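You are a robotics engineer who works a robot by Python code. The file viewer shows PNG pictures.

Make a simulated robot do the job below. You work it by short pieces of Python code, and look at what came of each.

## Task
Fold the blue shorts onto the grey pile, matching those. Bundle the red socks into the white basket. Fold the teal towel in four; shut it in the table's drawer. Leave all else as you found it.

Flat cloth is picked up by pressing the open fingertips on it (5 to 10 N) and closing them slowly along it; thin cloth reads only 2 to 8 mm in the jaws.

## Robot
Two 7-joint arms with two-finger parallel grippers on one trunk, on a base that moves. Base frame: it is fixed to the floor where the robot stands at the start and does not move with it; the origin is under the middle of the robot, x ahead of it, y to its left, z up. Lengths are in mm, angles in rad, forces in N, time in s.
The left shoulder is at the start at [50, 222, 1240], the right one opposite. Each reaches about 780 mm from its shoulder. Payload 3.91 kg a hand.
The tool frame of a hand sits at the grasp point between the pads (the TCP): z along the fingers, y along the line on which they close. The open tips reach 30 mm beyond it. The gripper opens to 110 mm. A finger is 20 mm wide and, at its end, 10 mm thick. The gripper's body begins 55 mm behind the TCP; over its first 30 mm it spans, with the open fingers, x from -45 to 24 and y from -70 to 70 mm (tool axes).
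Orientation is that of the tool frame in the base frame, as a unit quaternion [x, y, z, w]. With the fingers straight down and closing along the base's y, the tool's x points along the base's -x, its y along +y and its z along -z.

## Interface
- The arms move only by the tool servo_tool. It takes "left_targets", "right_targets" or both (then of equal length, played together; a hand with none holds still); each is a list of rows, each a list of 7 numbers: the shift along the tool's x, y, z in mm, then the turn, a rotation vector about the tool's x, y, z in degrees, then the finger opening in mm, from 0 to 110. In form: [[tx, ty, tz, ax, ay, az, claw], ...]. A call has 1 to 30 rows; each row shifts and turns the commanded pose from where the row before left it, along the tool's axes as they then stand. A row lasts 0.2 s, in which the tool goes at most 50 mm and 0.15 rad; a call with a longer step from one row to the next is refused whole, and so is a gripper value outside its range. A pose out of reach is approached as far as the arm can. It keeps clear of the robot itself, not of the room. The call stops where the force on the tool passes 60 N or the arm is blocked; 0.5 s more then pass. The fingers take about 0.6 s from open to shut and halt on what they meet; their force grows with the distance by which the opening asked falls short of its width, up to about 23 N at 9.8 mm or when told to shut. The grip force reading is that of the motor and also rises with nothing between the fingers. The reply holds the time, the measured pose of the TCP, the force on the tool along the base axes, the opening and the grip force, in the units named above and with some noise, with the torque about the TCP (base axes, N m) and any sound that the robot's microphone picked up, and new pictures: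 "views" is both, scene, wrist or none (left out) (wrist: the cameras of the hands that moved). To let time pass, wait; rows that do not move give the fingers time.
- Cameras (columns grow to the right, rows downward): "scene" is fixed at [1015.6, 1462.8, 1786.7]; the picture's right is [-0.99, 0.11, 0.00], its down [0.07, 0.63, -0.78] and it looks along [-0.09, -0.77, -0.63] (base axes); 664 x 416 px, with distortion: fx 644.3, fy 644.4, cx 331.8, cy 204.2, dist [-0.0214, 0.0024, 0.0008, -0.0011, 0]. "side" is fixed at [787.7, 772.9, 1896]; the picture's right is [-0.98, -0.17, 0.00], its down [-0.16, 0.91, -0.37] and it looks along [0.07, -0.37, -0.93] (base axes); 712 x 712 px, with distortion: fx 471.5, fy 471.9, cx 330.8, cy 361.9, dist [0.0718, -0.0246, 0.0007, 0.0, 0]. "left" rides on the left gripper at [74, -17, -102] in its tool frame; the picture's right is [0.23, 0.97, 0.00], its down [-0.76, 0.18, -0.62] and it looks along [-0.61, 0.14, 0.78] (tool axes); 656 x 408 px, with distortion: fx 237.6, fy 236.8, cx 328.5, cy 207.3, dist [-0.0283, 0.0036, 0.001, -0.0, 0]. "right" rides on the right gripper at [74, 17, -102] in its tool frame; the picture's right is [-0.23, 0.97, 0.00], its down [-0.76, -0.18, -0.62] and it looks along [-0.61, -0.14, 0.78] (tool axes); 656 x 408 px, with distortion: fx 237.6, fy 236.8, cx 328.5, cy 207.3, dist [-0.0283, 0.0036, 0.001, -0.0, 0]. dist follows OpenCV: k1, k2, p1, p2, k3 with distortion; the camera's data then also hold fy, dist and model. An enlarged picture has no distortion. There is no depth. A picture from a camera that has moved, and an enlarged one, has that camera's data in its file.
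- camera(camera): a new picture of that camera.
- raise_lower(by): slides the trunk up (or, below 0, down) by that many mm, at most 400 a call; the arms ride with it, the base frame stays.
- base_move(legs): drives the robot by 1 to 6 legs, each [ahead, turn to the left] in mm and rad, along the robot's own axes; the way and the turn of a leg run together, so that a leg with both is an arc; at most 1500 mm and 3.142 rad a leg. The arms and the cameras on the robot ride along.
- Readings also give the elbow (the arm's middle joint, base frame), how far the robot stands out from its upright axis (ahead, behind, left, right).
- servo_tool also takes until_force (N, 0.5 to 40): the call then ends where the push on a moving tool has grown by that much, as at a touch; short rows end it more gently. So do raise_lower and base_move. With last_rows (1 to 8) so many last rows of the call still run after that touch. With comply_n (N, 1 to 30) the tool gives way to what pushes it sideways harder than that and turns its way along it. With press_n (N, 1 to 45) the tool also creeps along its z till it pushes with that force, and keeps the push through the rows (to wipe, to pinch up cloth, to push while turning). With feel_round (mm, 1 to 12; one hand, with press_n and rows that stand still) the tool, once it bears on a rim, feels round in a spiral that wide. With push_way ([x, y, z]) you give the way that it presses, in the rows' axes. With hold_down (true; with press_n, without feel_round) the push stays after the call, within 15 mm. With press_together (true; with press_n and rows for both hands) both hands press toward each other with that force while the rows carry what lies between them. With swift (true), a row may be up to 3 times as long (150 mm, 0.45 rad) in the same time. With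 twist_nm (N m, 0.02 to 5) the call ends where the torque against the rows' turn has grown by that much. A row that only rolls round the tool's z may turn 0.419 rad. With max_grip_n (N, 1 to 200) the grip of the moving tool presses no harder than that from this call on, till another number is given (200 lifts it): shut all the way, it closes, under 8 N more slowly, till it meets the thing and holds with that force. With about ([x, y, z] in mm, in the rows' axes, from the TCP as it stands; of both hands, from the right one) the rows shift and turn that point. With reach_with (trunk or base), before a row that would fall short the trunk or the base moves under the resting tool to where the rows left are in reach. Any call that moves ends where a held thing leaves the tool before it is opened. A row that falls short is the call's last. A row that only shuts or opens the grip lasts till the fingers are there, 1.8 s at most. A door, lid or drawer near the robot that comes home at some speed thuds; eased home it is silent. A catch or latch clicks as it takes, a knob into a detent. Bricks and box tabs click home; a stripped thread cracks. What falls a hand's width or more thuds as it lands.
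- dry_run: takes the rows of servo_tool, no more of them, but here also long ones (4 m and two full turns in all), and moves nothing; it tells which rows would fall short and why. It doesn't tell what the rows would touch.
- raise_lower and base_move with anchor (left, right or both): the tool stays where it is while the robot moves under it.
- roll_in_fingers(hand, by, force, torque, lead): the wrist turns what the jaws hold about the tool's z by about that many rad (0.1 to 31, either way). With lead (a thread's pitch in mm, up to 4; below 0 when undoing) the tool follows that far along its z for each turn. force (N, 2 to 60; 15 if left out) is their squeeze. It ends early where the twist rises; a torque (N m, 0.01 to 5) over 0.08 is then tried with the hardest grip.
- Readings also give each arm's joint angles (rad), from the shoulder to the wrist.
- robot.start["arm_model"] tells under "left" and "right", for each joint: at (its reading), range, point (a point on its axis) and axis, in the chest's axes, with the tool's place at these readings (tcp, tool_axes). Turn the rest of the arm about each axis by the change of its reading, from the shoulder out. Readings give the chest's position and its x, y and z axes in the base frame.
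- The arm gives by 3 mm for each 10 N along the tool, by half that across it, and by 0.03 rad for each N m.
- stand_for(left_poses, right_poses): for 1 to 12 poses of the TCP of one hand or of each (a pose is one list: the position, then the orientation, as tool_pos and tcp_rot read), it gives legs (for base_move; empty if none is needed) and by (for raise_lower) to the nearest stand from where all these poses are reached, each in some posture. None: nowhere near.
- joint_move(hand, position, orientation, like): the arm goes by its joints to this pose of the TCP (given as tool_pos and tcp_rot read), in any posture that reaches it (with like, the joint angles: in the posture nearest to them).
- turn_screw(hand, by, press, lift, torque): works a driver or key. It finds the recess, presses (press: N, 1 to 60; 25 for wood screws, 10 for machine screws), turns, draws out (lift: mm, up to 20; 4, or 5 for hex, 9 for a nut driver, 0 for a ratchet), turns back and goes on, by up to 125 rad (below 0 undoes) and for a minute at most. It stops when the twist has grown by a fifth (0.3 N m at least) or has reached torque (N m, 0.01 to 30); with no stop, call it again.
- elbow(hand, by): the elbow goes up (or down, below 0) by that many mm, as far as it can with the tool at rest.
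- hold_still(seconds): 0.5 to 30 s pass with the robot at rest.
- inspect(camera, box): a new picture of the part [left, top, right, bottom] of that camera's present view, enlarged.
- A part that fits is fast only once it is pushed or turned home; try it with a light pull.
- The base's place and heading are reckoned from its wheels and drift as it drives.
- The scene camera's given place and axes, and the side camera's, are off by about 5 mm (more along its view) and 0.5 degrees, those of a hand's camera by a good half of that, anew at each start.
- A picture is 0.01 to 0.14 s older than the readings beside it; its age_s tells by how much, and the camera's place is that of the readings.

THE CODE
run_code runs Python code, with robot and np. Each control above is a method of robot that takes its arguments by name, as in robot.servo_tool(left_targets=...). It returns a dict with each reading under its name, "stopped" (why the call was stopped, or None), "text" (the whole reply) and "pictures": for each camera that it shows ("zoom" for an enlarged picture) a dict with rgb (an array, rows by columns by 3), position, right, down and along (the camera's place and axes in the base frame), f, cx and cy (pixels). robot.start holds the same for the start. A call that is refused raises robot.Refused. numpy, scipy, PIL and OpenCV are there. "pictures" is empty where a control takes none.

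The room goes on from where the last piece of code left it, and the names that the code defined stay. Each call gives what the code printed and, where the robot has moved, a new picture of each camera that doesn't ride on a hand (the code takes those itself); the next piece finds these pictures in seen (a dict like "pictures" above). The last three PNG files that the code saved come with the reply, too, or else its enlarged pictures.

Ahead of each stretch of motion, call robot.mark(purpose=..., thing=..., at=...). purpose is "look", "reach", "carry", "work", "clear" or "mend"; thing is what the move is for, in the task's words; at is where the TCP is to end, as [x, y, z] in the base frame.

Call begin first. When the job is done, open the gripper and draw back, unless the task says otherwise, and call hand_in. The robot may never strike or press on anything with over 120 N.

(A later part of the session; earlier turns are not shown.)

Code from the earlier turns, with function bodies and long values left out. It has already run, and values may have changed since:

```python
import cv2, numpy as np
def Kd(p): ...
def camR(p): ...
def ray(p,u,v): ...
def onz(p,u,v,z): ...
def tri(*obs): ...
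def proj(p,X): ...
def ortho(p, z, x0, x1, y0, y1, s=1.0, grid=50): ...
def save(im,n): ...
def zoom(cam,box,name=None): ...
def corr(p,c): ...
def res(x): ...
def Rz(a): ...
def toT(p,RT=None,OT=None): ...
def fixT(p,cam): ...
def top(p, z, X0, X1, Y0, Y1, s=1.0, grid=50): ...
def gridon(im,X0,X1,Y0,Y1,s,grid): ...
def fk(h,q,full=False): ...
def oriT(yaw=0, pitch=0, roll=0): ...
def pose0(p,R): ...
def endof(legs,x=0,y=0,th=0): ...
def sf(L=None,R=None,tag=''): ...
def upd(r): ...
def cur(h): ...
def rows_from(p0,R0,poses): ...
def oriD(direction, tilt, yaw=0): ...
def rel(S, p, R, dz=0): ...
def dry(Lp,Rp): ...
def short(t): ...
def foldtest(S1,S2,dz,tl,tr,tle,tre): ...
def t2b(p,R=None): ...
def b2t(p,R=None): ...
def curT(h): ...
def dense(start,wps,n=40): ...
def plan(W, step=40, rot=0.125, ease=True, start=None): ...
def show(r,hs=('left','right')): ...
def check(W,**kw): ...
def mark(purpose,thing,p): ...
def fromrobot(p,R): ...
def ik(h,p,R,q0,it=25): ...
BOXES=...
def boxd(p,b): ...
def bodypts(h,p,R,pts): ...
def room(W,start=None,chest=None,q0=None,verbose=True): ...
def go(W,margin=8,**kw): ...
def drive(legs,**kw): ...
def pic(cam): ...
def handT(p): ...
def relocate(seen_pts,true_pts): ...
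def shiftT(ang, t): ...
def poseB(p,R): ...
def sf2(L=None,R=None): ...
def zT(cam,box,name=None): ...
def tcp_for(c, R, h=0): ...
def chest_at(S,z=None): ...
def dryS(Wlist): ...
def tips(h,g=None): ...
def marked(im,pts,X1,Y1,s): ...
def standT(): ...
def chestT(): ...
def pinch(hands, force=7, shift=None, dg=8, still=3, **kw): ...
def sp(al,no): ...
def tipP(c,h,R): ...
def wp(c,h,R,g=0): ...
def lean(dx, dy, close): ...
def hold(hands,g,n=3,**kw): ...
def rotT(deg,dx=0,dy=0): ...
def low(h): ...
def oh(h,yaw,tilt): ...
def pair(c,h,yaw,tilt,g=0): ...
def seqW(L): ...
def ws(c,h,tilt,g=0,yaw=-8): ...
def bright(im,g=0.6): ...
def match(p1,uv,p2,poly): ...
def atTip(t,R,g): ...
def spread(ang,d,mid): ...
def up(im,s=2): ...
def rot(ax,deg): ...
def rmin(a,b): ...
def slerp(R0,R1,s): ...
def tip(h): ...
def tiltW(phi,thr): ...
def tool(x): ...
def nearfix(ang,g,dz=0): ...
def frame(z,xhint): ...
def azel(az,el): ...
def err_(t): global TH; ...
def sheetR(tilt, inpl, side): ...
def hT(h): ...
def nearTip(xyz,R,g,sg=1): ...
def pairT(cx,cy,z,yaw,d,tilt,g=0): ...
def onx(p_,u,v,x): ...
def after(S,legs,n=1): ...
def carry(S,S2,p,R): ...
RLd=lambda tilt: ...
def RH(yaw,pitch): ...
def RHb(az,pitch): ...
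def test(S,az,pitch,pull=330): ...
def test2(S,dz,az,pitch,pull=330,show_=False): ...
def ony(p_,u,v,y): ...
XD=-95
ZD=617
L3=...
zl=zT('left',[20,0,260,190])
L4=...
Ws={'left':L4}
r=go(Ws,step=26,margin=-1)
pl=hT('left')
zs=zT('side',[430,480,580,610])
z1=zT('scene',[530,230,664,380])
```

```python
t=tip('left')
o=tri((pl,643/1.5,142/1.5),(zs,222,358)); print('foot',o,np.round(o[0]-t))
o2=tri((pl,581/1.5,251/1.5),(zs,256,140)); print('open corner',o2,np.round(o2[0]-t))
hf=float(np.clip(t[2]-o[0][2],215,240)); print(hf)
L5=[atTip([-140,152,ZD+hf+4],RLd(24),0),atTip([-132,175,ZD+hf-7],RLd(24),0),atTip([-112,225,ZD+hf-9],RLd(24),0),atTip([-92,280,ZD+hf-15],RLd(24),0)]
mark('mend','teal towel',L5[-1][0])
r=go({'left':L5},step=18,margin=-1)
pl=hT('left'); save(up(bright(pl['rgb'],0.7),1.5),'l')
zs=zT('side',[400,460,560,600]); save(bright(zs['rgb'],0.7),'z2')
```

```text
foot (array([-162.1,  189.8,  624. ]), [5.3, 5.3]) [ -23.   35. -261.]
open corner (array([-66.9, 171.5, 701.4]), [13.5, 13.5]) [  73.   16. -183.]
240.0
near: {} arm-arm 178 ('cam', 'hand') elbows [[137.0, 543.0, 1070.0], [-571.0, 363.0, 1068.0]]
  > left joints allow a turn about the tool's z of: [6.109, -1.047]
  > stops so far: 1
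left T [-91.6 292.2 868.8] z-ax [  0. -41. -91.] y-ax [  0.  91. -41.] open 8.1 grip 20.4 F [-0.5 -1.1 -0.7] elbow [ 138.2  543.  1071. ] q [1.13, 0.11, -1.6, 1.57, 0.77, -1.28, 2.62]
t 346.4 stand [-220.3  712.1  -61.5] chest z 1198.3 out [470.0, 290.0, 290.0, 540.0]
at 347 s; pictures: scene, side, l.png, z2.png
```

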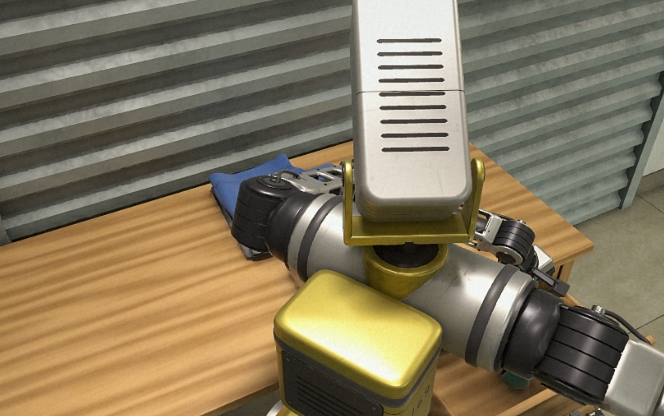

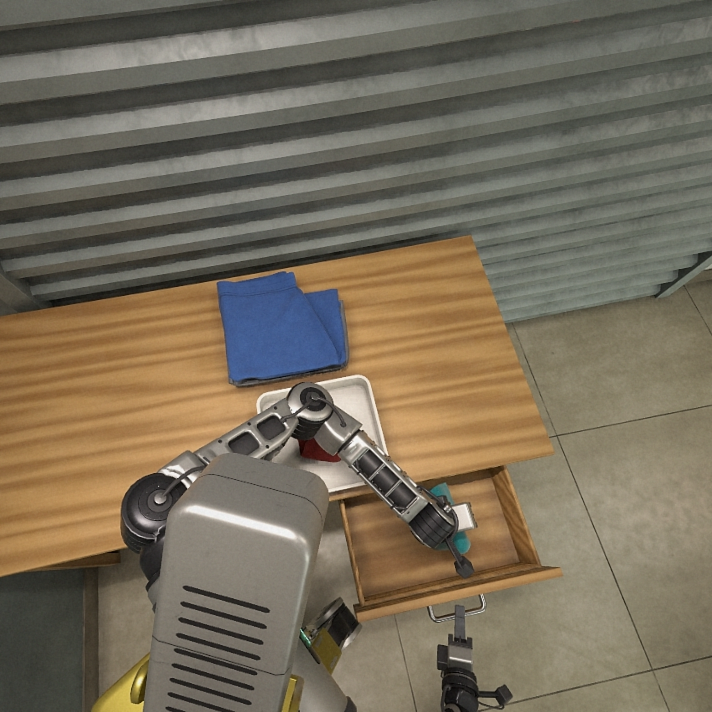

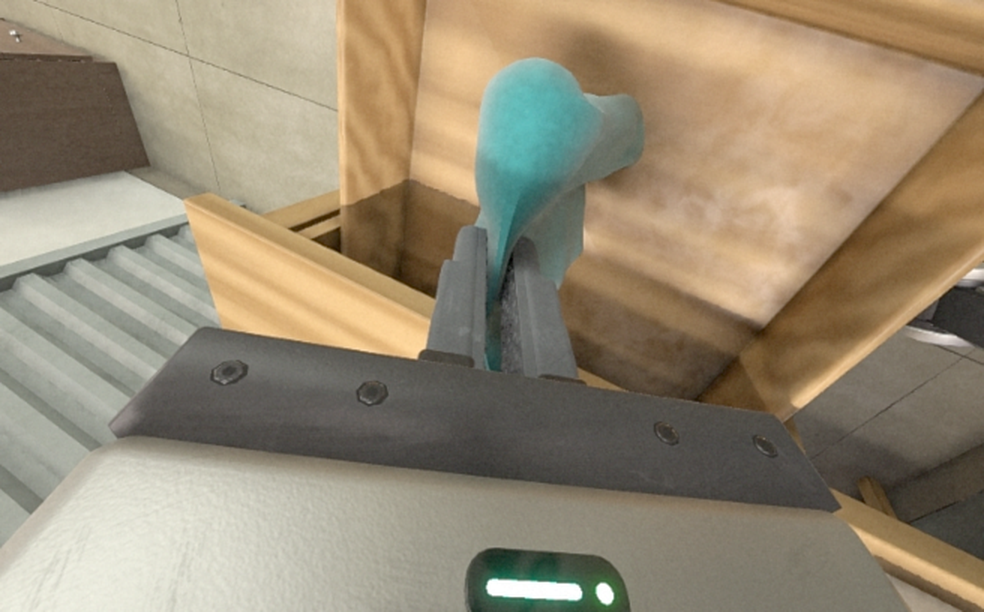

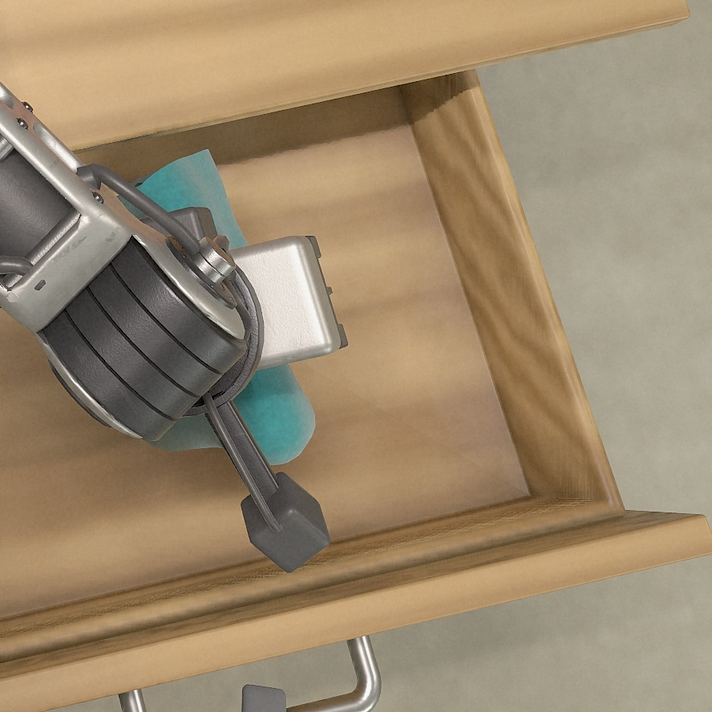

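```python
z1=zT('scene',[480,350,570,406]); save(bright(z1['rgb'],0.6),'z1')
zl=zT('left',[340,30,500,220]); save(bright(zl['rgb'],0.6),'l')
t=tip('left')
for hh in (200,215,230):
    q=onz(pl,641/1.5,135/1.5,t[2]-hh); print(hh,np.round(q-t),np.round(proj(z1,q)),np.round(proj(zs,q)))
```

```text
200 [ -38.   32. -200.] [[229. 258.]] [[117. 419.]]
215 [ -37.   32. -215.] [[217. 285.]] [[111. 416.]]
230 [ -35.   31. -230.] [[205. 310.]] [[106. 413.]]
at 348 s; pictures: z1.png, l.png
```

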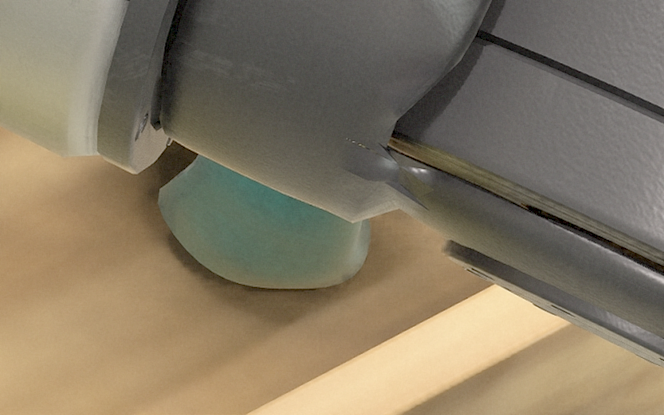

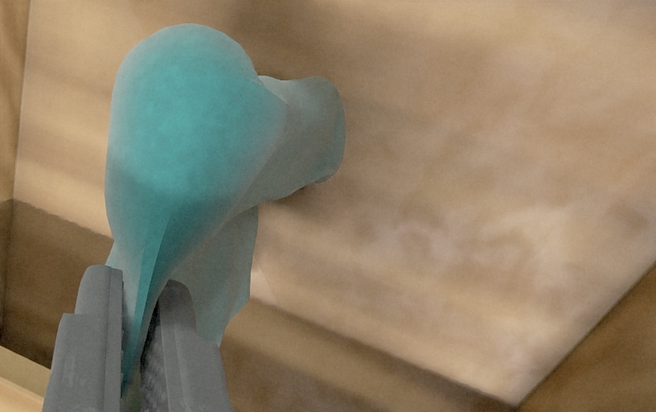

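```python
L5=[atTip([-122,200,ZD+236],RLd(24),0),atTip([-140,150,ZD+222],RLd(24),0),atTip([-138,156,ZD+206],RLd(24),0),atTip([-128,184,ZD+201],RLd(24),0),atTip([-110,226,ZD+198],RLd(24),0),atTip([-93,268,ZD+190],RLd(24),0)]
mark('mend','teal towel',L5[-1][0])
r=go({'left':L5},step=16,margin=-1)
pl=hT('left'); save(up(bright(pl['rgb'],0.7),1.5),'l')
zs=zT('side',[400,460,560,600]); save(bright(zs['rgb'],0.7),'z2')
z1=zT('scene',[480,340,600,415]); save(bright(z1['rgb'],0.6),'z1')
```

```text
near: {} arm-arm 153 ('cam', 'hand') elbows [[125.0, 535.0, 1072.0], [-572.0, 363.0, 1067.0]]
DRY: left hand would fall short: row 10 (row 10: joint 2 at its end (1 is at the shoulder); short by 9.0 mm and 0.0 rad; another posture of the arm reaches the last pose)
Traceback (most recent call last):
  File "code155", line 3, in <module>
    r=go({'left':L5},step=16,margin=-1)
  File "code15", line 48, in go
    return _go(W,**kw)
  File "code14", line 48, in go
    if not force: raise RuntimeError('not in reach')
                  ^^^^^^^^^^^^^^^^^^^^^^^^^^^^^^^^^^
RuntimeError: not in reach
at 348 s; pictures: scene, side
```

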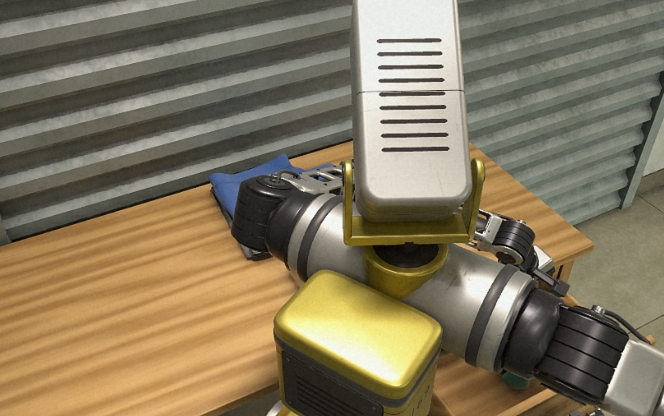

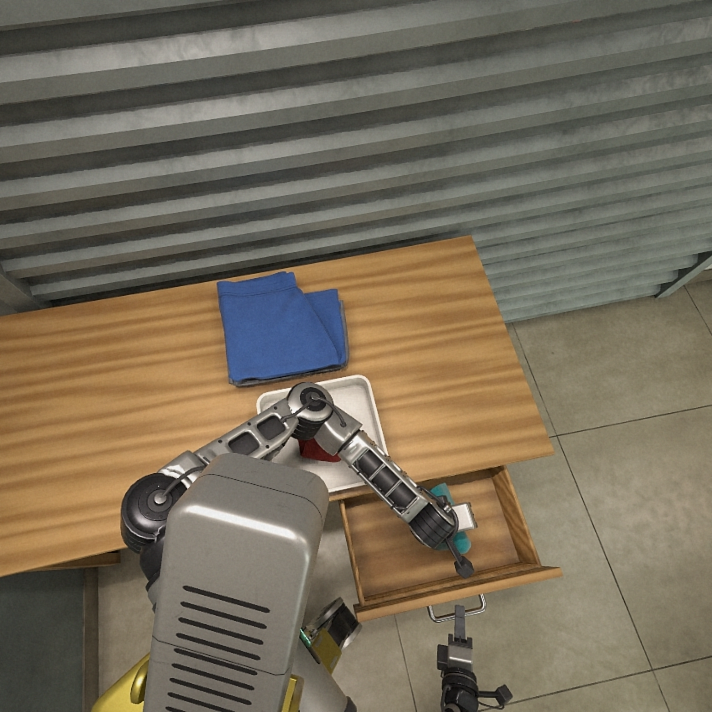

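```python
L5=[atTip([-118,205,ZD+236],RLd(25),0),atTip([-134,158,ZD+222],RLd(27),0),atTip([-132,164,ZD+206],RLd(27),0),atTip([-123,190,ZD+201],RLd(26),0),atTip([-108,230,ZD+198],RLd(25),0),atTip([-93,270,ZD+190],RLd(24),0)]
mark('mend','teal towel',L5[-1][0])
r=go({'left':L5},step=16,margin=-1)
pl=hT('left'); save(up(bright(pl['rgb'],0.7),1.5),'l')
zs=zT('side',[400,460,560,600]); save(bright(zs['rgb'],0.7),'z2')
z1=zT('scene',[480,340,600,415]); save(bright(z1['rgb'],0.6),'z1')
```

```text
near: {} arm-arm 152 ('cam', 'hand') elbows [[124.0, 543.0, 1058.0], [-572.0, 363.0, 1067.0]]
  > left joints allow a turn about the tool's z of: [6.109, -1.047]
  > stops so far: 1
left T [-93.5 282.2 834.3] z-ax [  0. -41. -91.] y-ax [ -0.  91. -41.] open 8.1 grip 20.8 F [ 0.2 -1.5 -1.6] elbow [ 123.   544.6 1055. ] q [1.07, 0.06, -1.62, 1.44, 0.72, -1.2, 2.59]
t 352.4 stand [-220.2  712.1  -61.5] chest z 1199.1 out [470.0, 290.0, 290.0, 540.0]
at 353 s; pictures: scene, side, l.png, z2.png, z1.png
```

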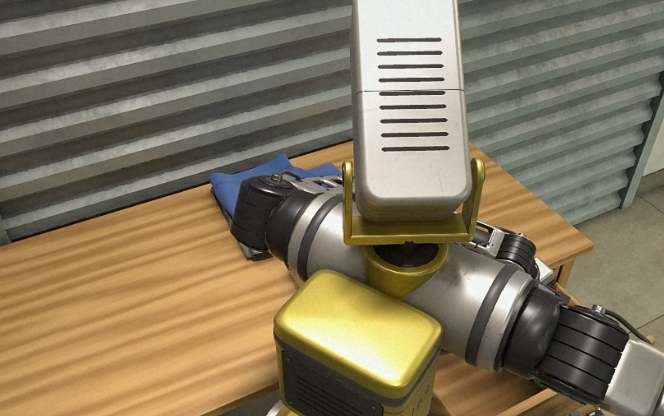

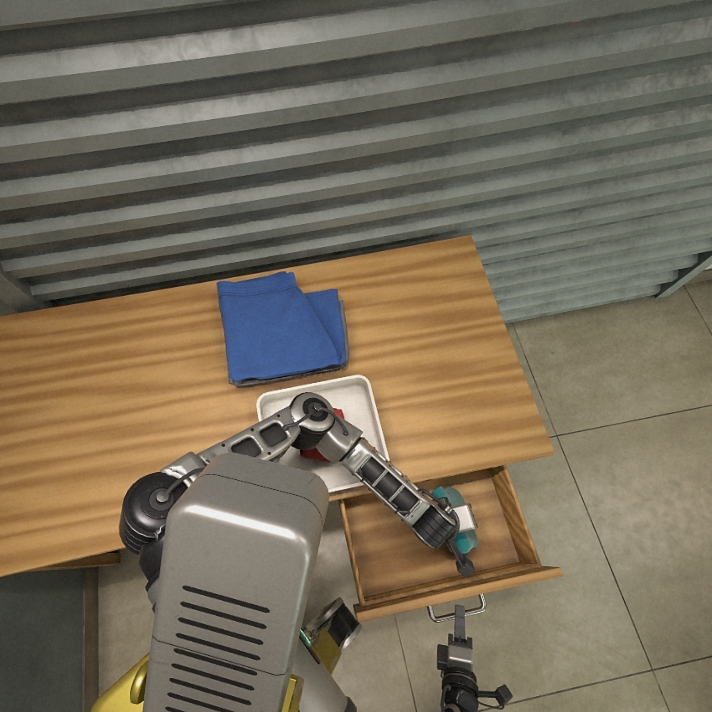

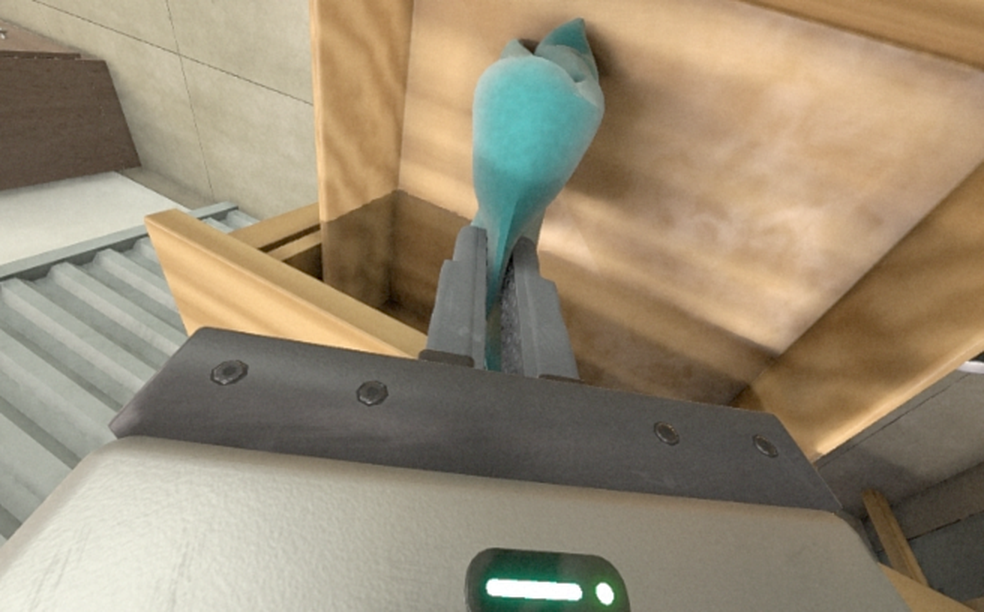

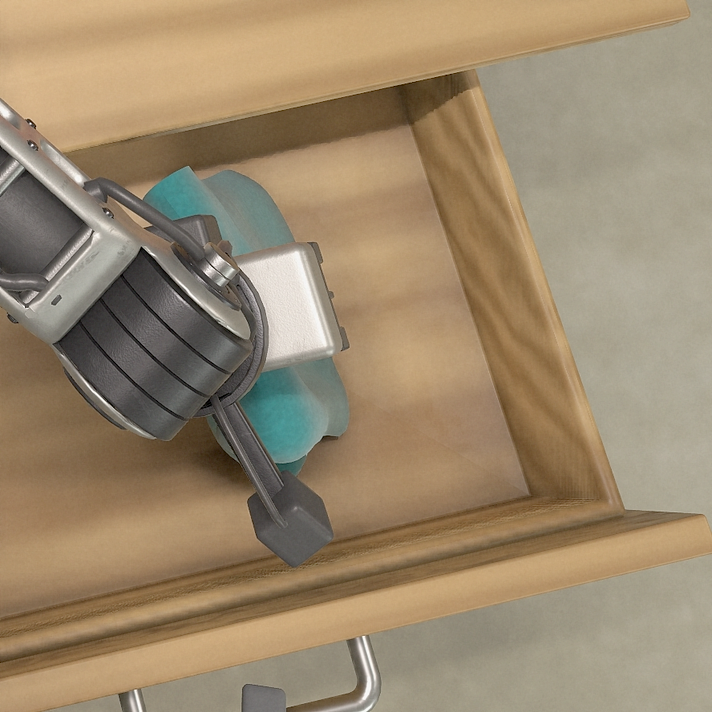

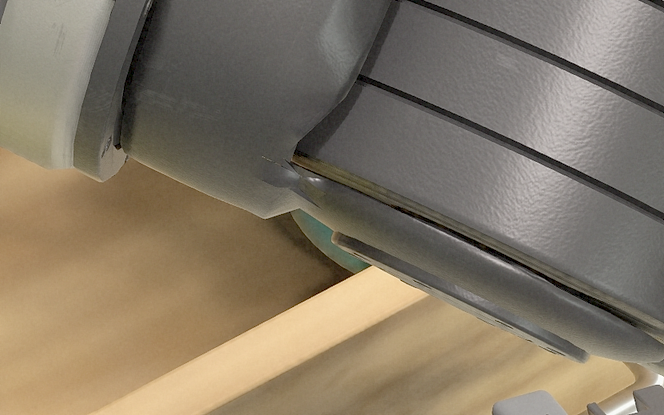

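```python
print(np.round(onz(pl,583/1.5,19/1.5,ZD+4)),np.round(onz(pl,515/1.5,40/1.5,ZD+4)))
L6=[atTip([-94,325,ZD+168],RLd(23),0),atTip([-97,378,ZD+122],RLd(18),0),atTip([-99,409,ZD+80],RLd(11),0),atTip([-100,419,ZD+53],RLd(7),0)]
mark('carry','teal towel',L6[-1][0])
r=go({'left':L6},step=18,margin=-1)
print([l for l in r['text'].split('\n') if 'leant' in l])
pl=hT('left'); save(up(bright(pl['rgb'],0.7),1.5),'l')
zs=zT('side',[365,475,485,590]); save(bright(zs['rgb'],0.6),'z2')
z1=zT('scene',[460,355,555,416]); save(bright(z1['rgb'],0.6),'z1')
```

```text
[-190.  233.  621.] [-167.  187.  621.]
near: {('left', 'table'): (45, 'palm'), ('left', 'bF'): (33, 'fore'), ('left', 'bR'): (58, 'palm'), ('left', 'dL'): (9, 'hand'), ('left', 'dF'): (36, 'cam'), ('left', 'dB'): (40, 'tip')} arm-arm 105 ('cam', 'hand') elbows [[123.0, 595.0, 995.0], [-571.0, 363.0, 1068.0]]
  > left joints allow a turn about the tool's z of: [6.109, -0.873]
  > stops so far: 1
left T [-100.   422.6  700.8] z-ax [ -0. -12. -99.] y-ax [ -0.  99. -12.] open 8.1 grip 20.4 F [ 2.  -1.7  0.2] elbow [120.8 601.8 988. ] q [0.79, 0.15, -1.74, 1.46, 0.7, -1.21, 2.62]
t 355.8 stand [-220.3  712.1  -61.5] chest z 1198.7 out [370.0, 290.0, 310.0, 540.0]
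[]
at 356 s; pictures: scene, side, l.png, z2.png, z1.png
```

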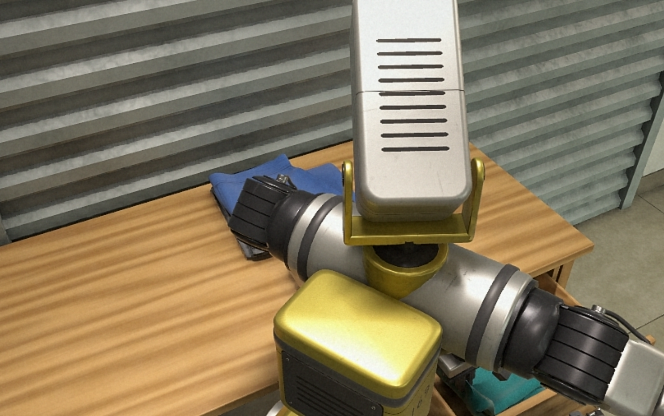

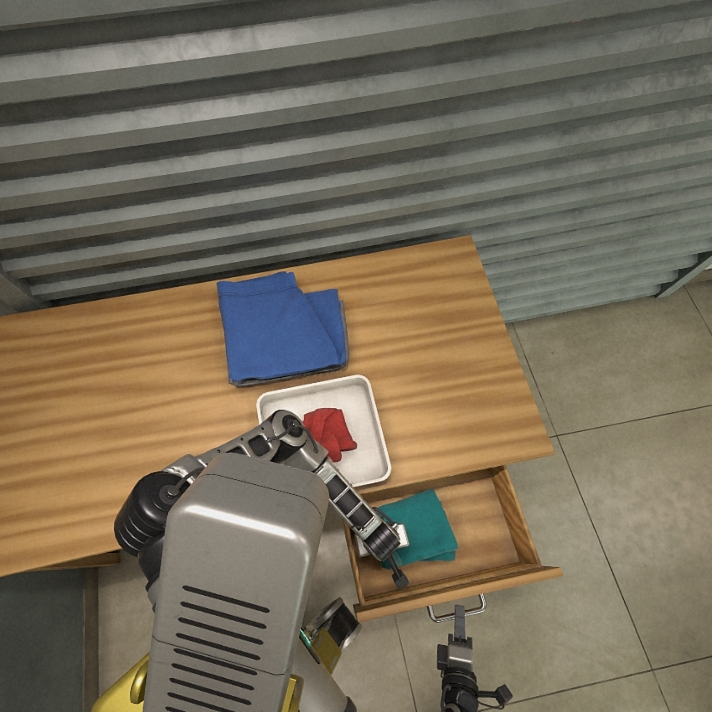

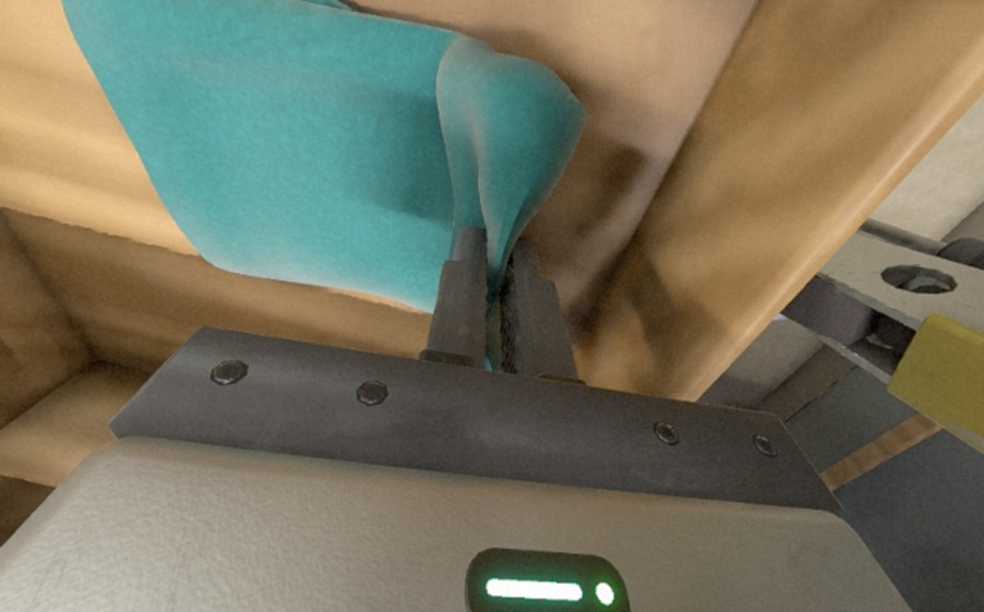

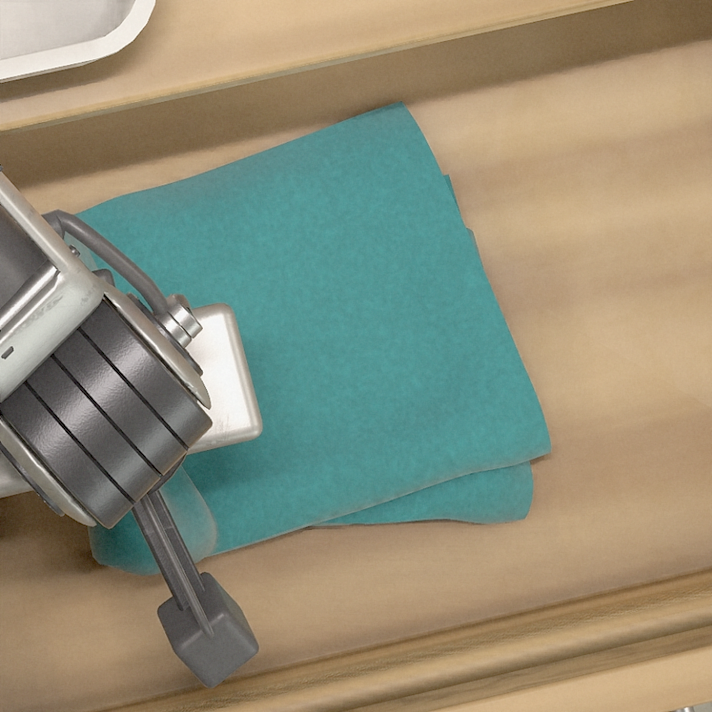

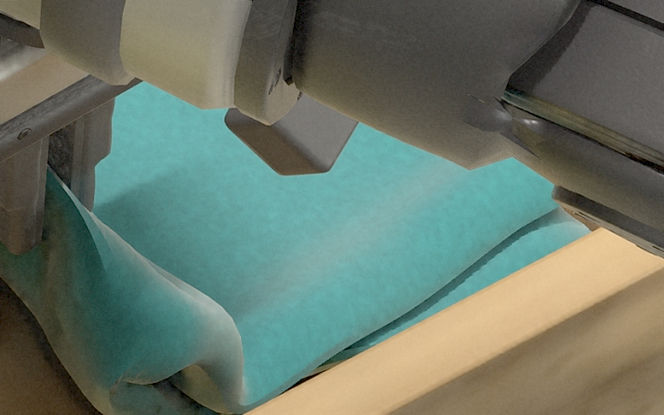

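```python
for nm,uv,h_ in (('top open',(403,102),10),('low 1',(448,176),6),('low 2',(472,231),4),('top fold',(550,455),20),('low fold',(528,517),8)): print(nm,np.round(onz(zs,*uv,ZD+h_)))
z3=zT('side',[415,480,475,570]); save(bright(z3['rgb'],0.55),'z3')
im=top(zs,ZD+10,-230,20,180,480,2.6); save(bright(im,0.6),'t')
```

```text
top open [ -8. 254. 627.]
low 1 [-42. 243. 623.]
low 2 [-66. 239. 621.]
top fold [-159.  237.  637.]
low fold [-181.  250.  625.]
at 356 s; pictures: z3.png, t.png
```

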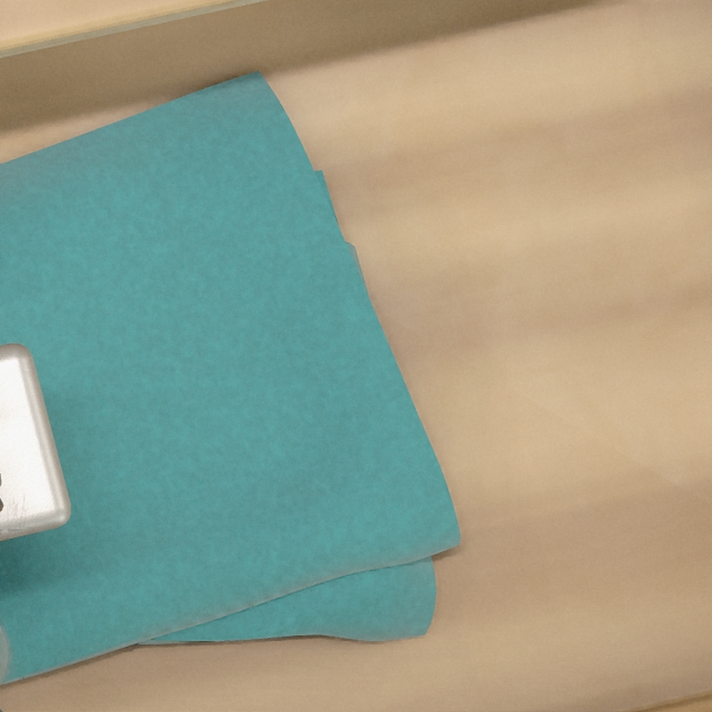

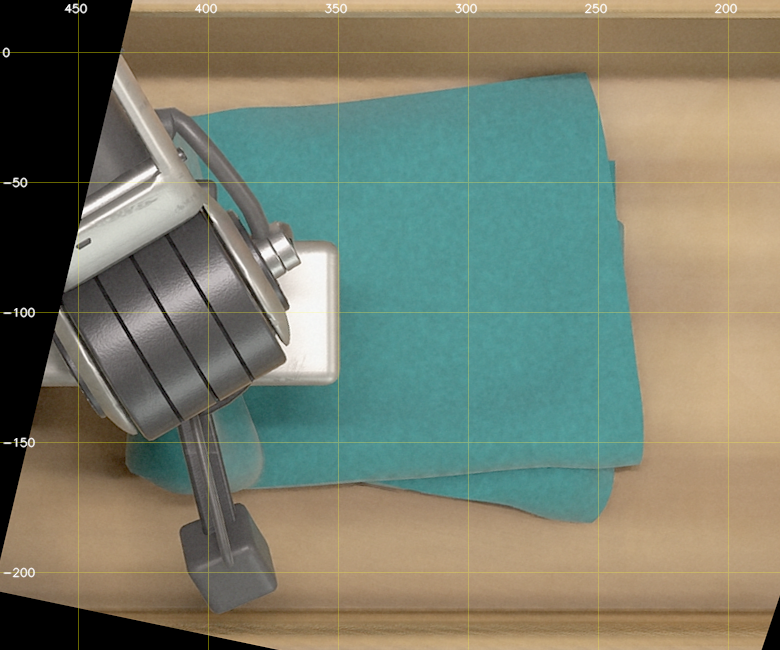

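```python
L7=[atTip([-104,385,ZD+122],RLd(14),0),atTip([-112,305,ZD+205],RLd(20),0),atTip([-120,225,ZD+236],RLd(25),0),atTip([-124,158,ZD+224],RLd(27),0)]
mark('mend','teal towel',L7[-1][0])
r=go({'left':L7},step=24,margin=-1)
pl0=hT('left'); save(up(bright(pl0['rgb'],0.7),1.3),'l0')
t=tip('left')
L8=[atTip([-124,163,ZD+205],RLd(27),0),atTip([-122,190,ZD+200],RLd(26),0),atTip([-118,230,ZD+197],RLd(25),0),atTip([-113,272,ZD+189],RLd(24),0)]
mark('mend','teal towel',L8[-1][0])
r=go({'left':L8},step=16,margin=-1)
pl=hT('left'); save(up(bright(pl['rgb'],0.7),1.5),'l')
zs=zT('side',[400,460,560,600]); save(bright(zs['rgb'],0.7),'z2')
```

```text
near: {('left', 'table'): (57, 'palm'), ('left', 'bF'): (59, 'palm'), ('left', 'dL'): (52, 'hand')} arm-arm 109 ('cam', 'hand') elbows [[26.0, 500.0, 1083.0], [-571.0, 364.0, 1067.0]]
  > left joints allow a turn about the tool's z of: [5.411, -0.873]
  > stops so far: 1
left T [-125.3  172.1  867. ] z-ax [ -0. -45. -89.] y-ax [  0.  89. -45.] open 7.8 grip 20.6 F [ 0.5  0.4 -0.8] elbow [  24.9  501.6 1081. ] q [1.13, -0.3, -1.46, 0.8, 0.8, -1.07, 2.28]
t 359.7 stand [-220.1  712.1  -61.5] chest z 1198.4 out [550.0, 290.0, 290.0, 540.0]
near: {} arm-arm 138 ('cam', 'hand') elbows [[107.0, 545.0, 1041.0], [-571.0, 364.0, 1067.0]]
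  > left joints allow a turn about the tool's z of: [6.109, -0.873]
  > stops so far: 1
left T [-112.8  284.4  833.9] z-ax [ -0. -41. -91.] y-ax [  0.  91. -41.] open 7.8 grip 20.3 F [ 0.6 -2.4 -1.5] elbow [ 108.4  544.9 1044. ] q [1.02, 0.02, -1.58, 1.43, 0.68, -1.24, 2.58]
t 362.2 stand [-220.3  712.1  -61.5] chest z 1199.5 out [460.0, 290.0, 290.0, 540.0]
at 363 s; pictures: scene, side, l0.png, l.png, z2.png
```

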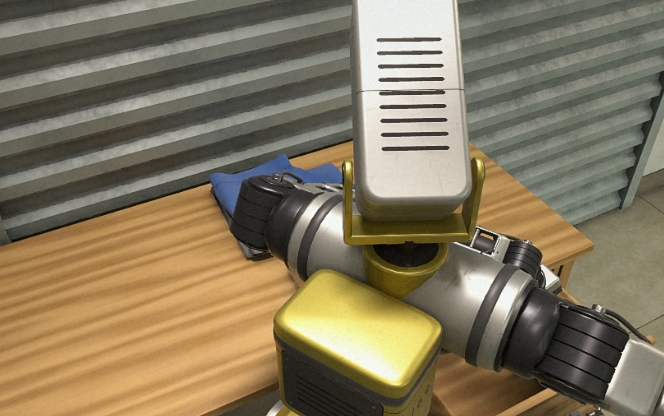

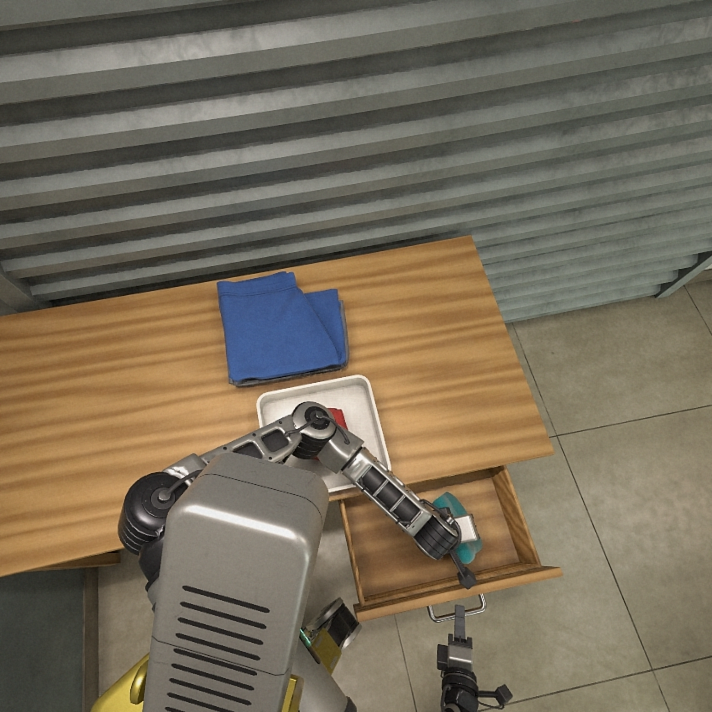

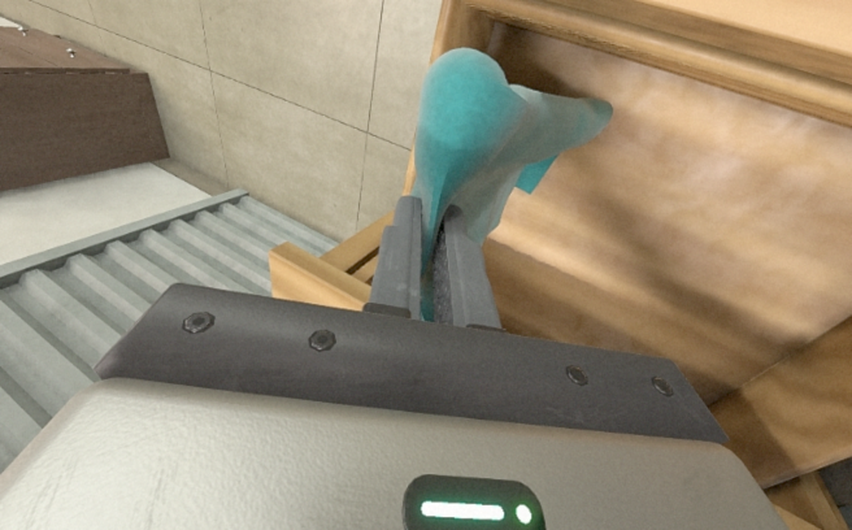

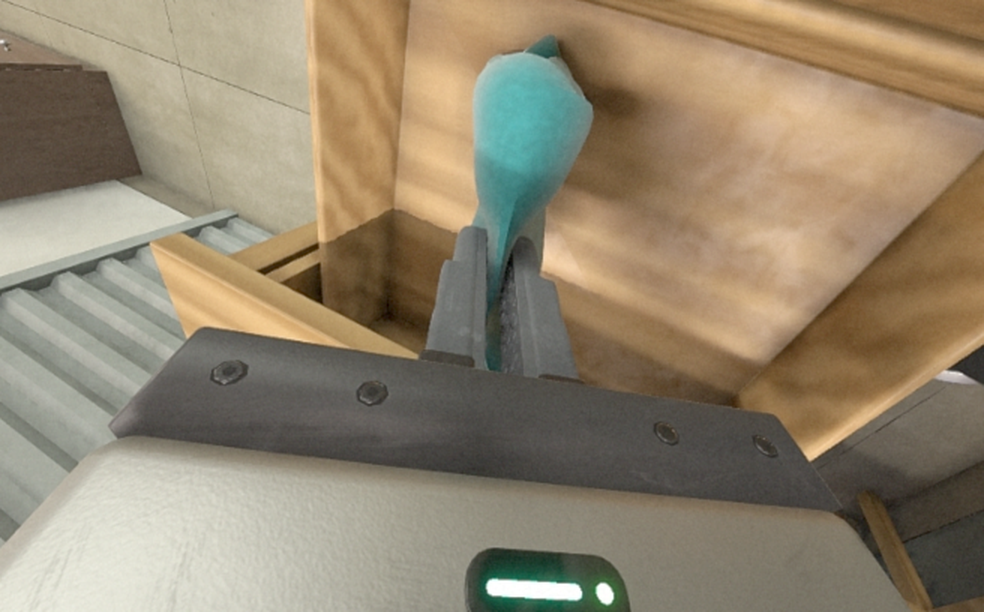

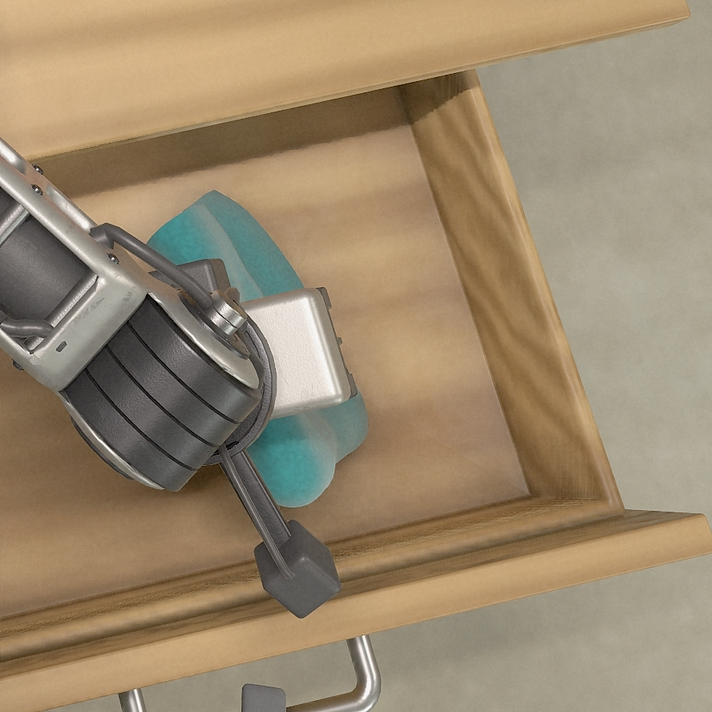

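```python
print(np.round(onz(pl,553/1.5,37/1.5,ZD+4)),np.round(onz(zs,366,437,ZD+25)),np.round(onz(zs,215,190,ZD+15)))
L6=[atTip([-116,326,ZD+167],RLd(23),0),atTip([-119,378,ZD+122],RLd(18),0),atTip([-120,409,ZD+80],RLd(11),0),atTip([-120,419,ZD+53],RLd(7),0)]
mark('carry','teal towel',L6[-1][0])
r=go({'left':L6},step=18,margin=3)
print([l for l in r['text'].split('\n') if 'leant' in l])
pl=hT('left'); save(up(bright(pl['rgb'],0.7),1.5),'l')
zs=zT('side',[365,475,485,590]); save(bright(zs['rgb'],0.6),'z2')
im=top(zs,ZD+10,-230,20,180,480,2.6); save(bright(im,0.6),'t')
```

```text
[-196.  219.  621.] [-167.  180.  642.] [-23. 220. 632.]
near: {('left', 'bF'): (41, 'fore'), ('left', 'dL'): (9, 'hand'), ('left', 'dF'): (20, 'cam'), ('left', 'dB'): (40, 'tip')} arm-arm 88 ('cam', 'hand') elbows [[106.0, 597.0, 985.0], [-571.0, 363.0, 1068.0]]
  > left joints allow a turn about the tool's z of: [6.109, -0.873]
  > stops so far: 1
left T [-119.8  422.   699.5] z-ax [  0. -12. -99.] y-ax [ -0.  99. -12.] open 7.8 grip 19.8 F [-0.2 -0.6  2.3] elbow [103.3 606.1 976. ] q [0.73, 0.1, -1.69, 1.43, 0.64, -1.25, 2.6]
t 365.5 stand [-220.2  712.1  -61.5] chest z 1199.5 out [360.0, 290.0, 290.0, 540.0]
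[]
at 365 s; pictures: scene, side, l.png, z2.png, t.png
```

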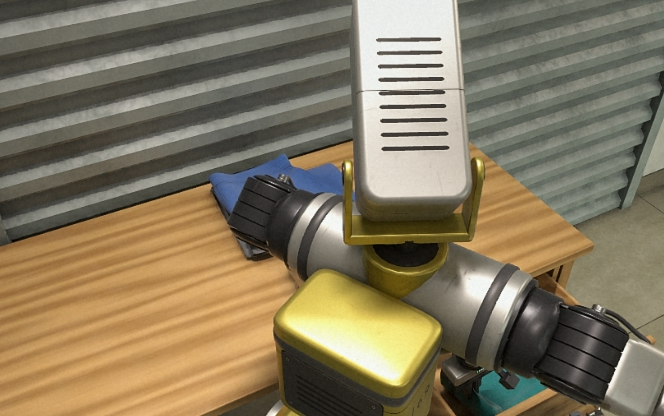

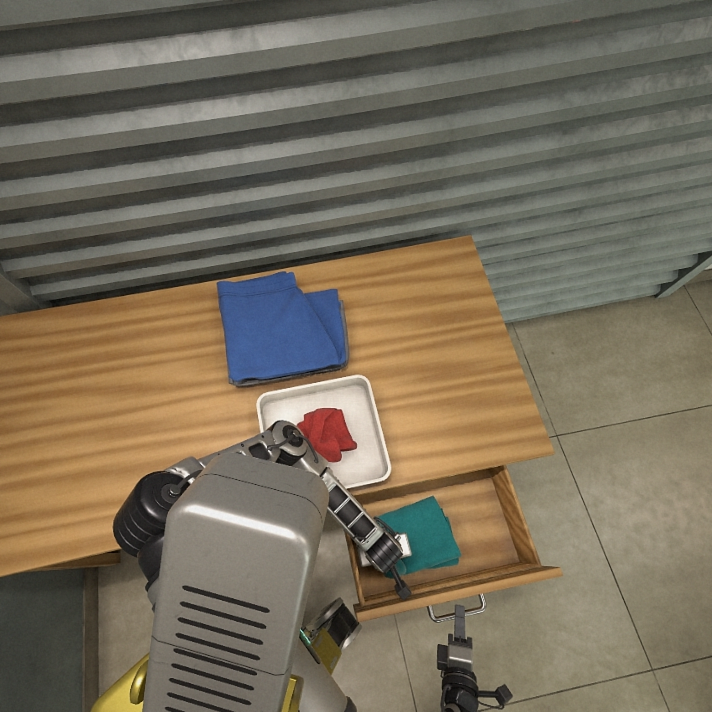

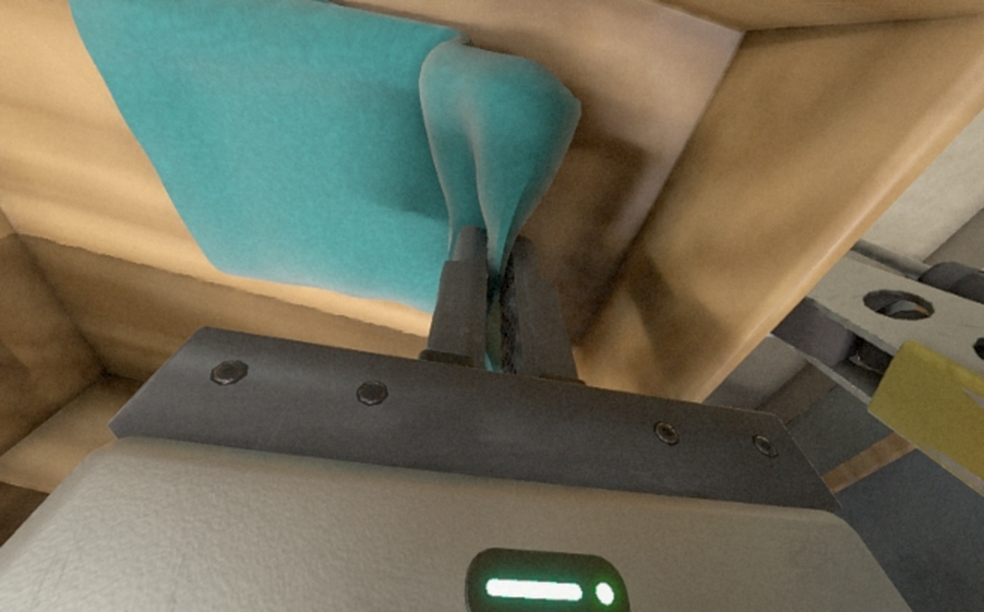

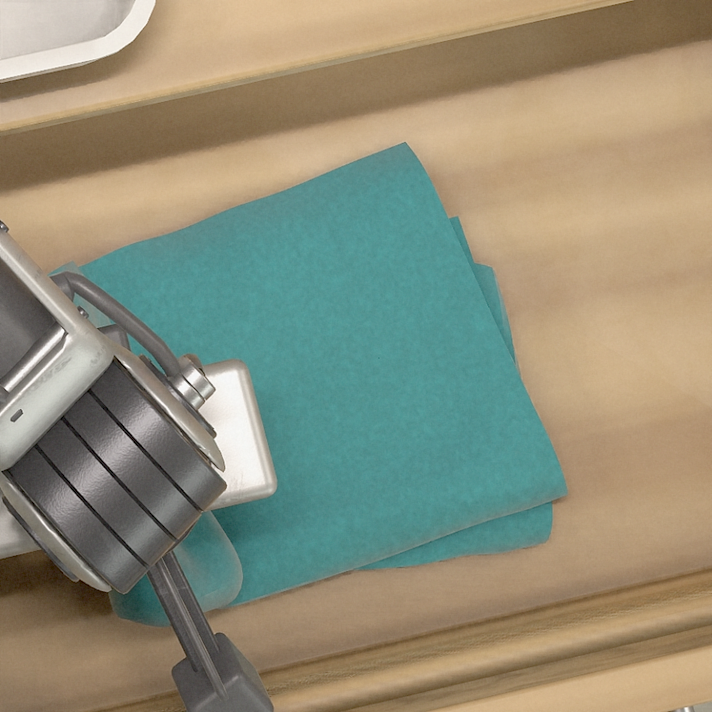

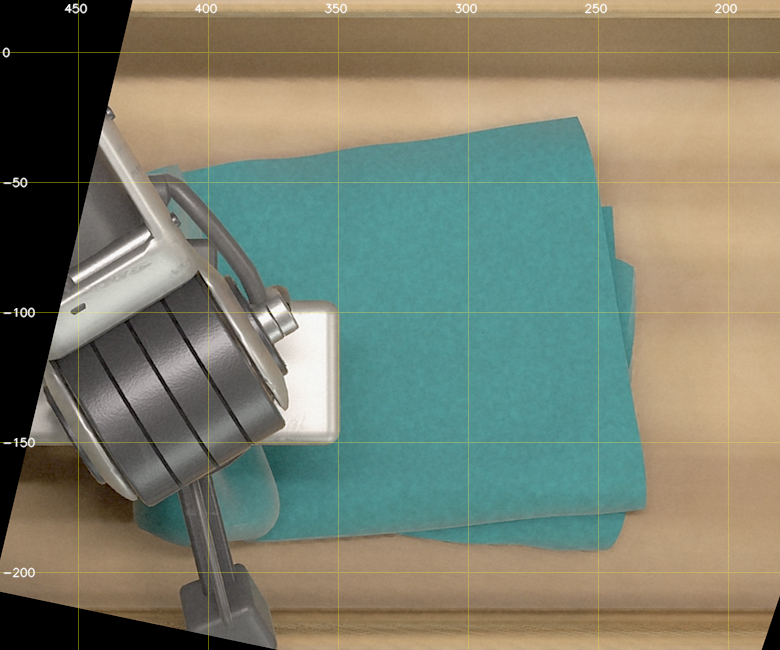

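```python
p,R=curT('left')
p1=p+R[:,1]*11
Ws={'left':[(p1,R,30),(p1+np.array([0,7,38]),R,32),atTip([-112,415,ZD+215],RLd(10),50)]}
mark('clear','teal towel',Ws['left'][-1][0])
r=go(Ws,step=24,margin=2)
print([l for l in r['text'].split('\n') if 'leant' in l])
pl=hT('left'); save(up(bright(pl['rgb'],0.7),1.5),'l')
zs=zT('side',[345,475,485,600]); save(bright(zs['rgb'],0.6),'z2')
im=top(pl,ZD+12,-230,20,180,510,2.6); save(bright(im,0.6),'t')
```

```text
near: {('left', 'bF'): (54, 'fore'), ('left', 'dL'): (38, 'hand'), ('left', 'dF'): (43, 'cam')} arm-arm 103 ('cam', 'hand') elbows [[145.0, 582.0, 1025.0], [-571.0, 363.0, 1068.0]]
  > left joints allow a turn about the tool's z of: [6.283, -0.873]
  > stops so far: 1
left T [-111.5  420.8  861.3] z-ax [ -0. -17. -99.] y-ax [  0.  99. -17.] open 48.7 grip 0.1 F [ 0.2  0.6 -1.7] elbow [ 146.2  582.4 1024. ] q [0.94, 0.19, -1.52, 1.91, 0.8, -1.62, 2.72]
t 367.6 stand [-220.2  712.1  -61.5] chest z 1199.1 out [360.0, 290.0, 310.0, 540.0]
[]
at 368 s; pictures: scene, side, l.png, z2.png, t.png
```

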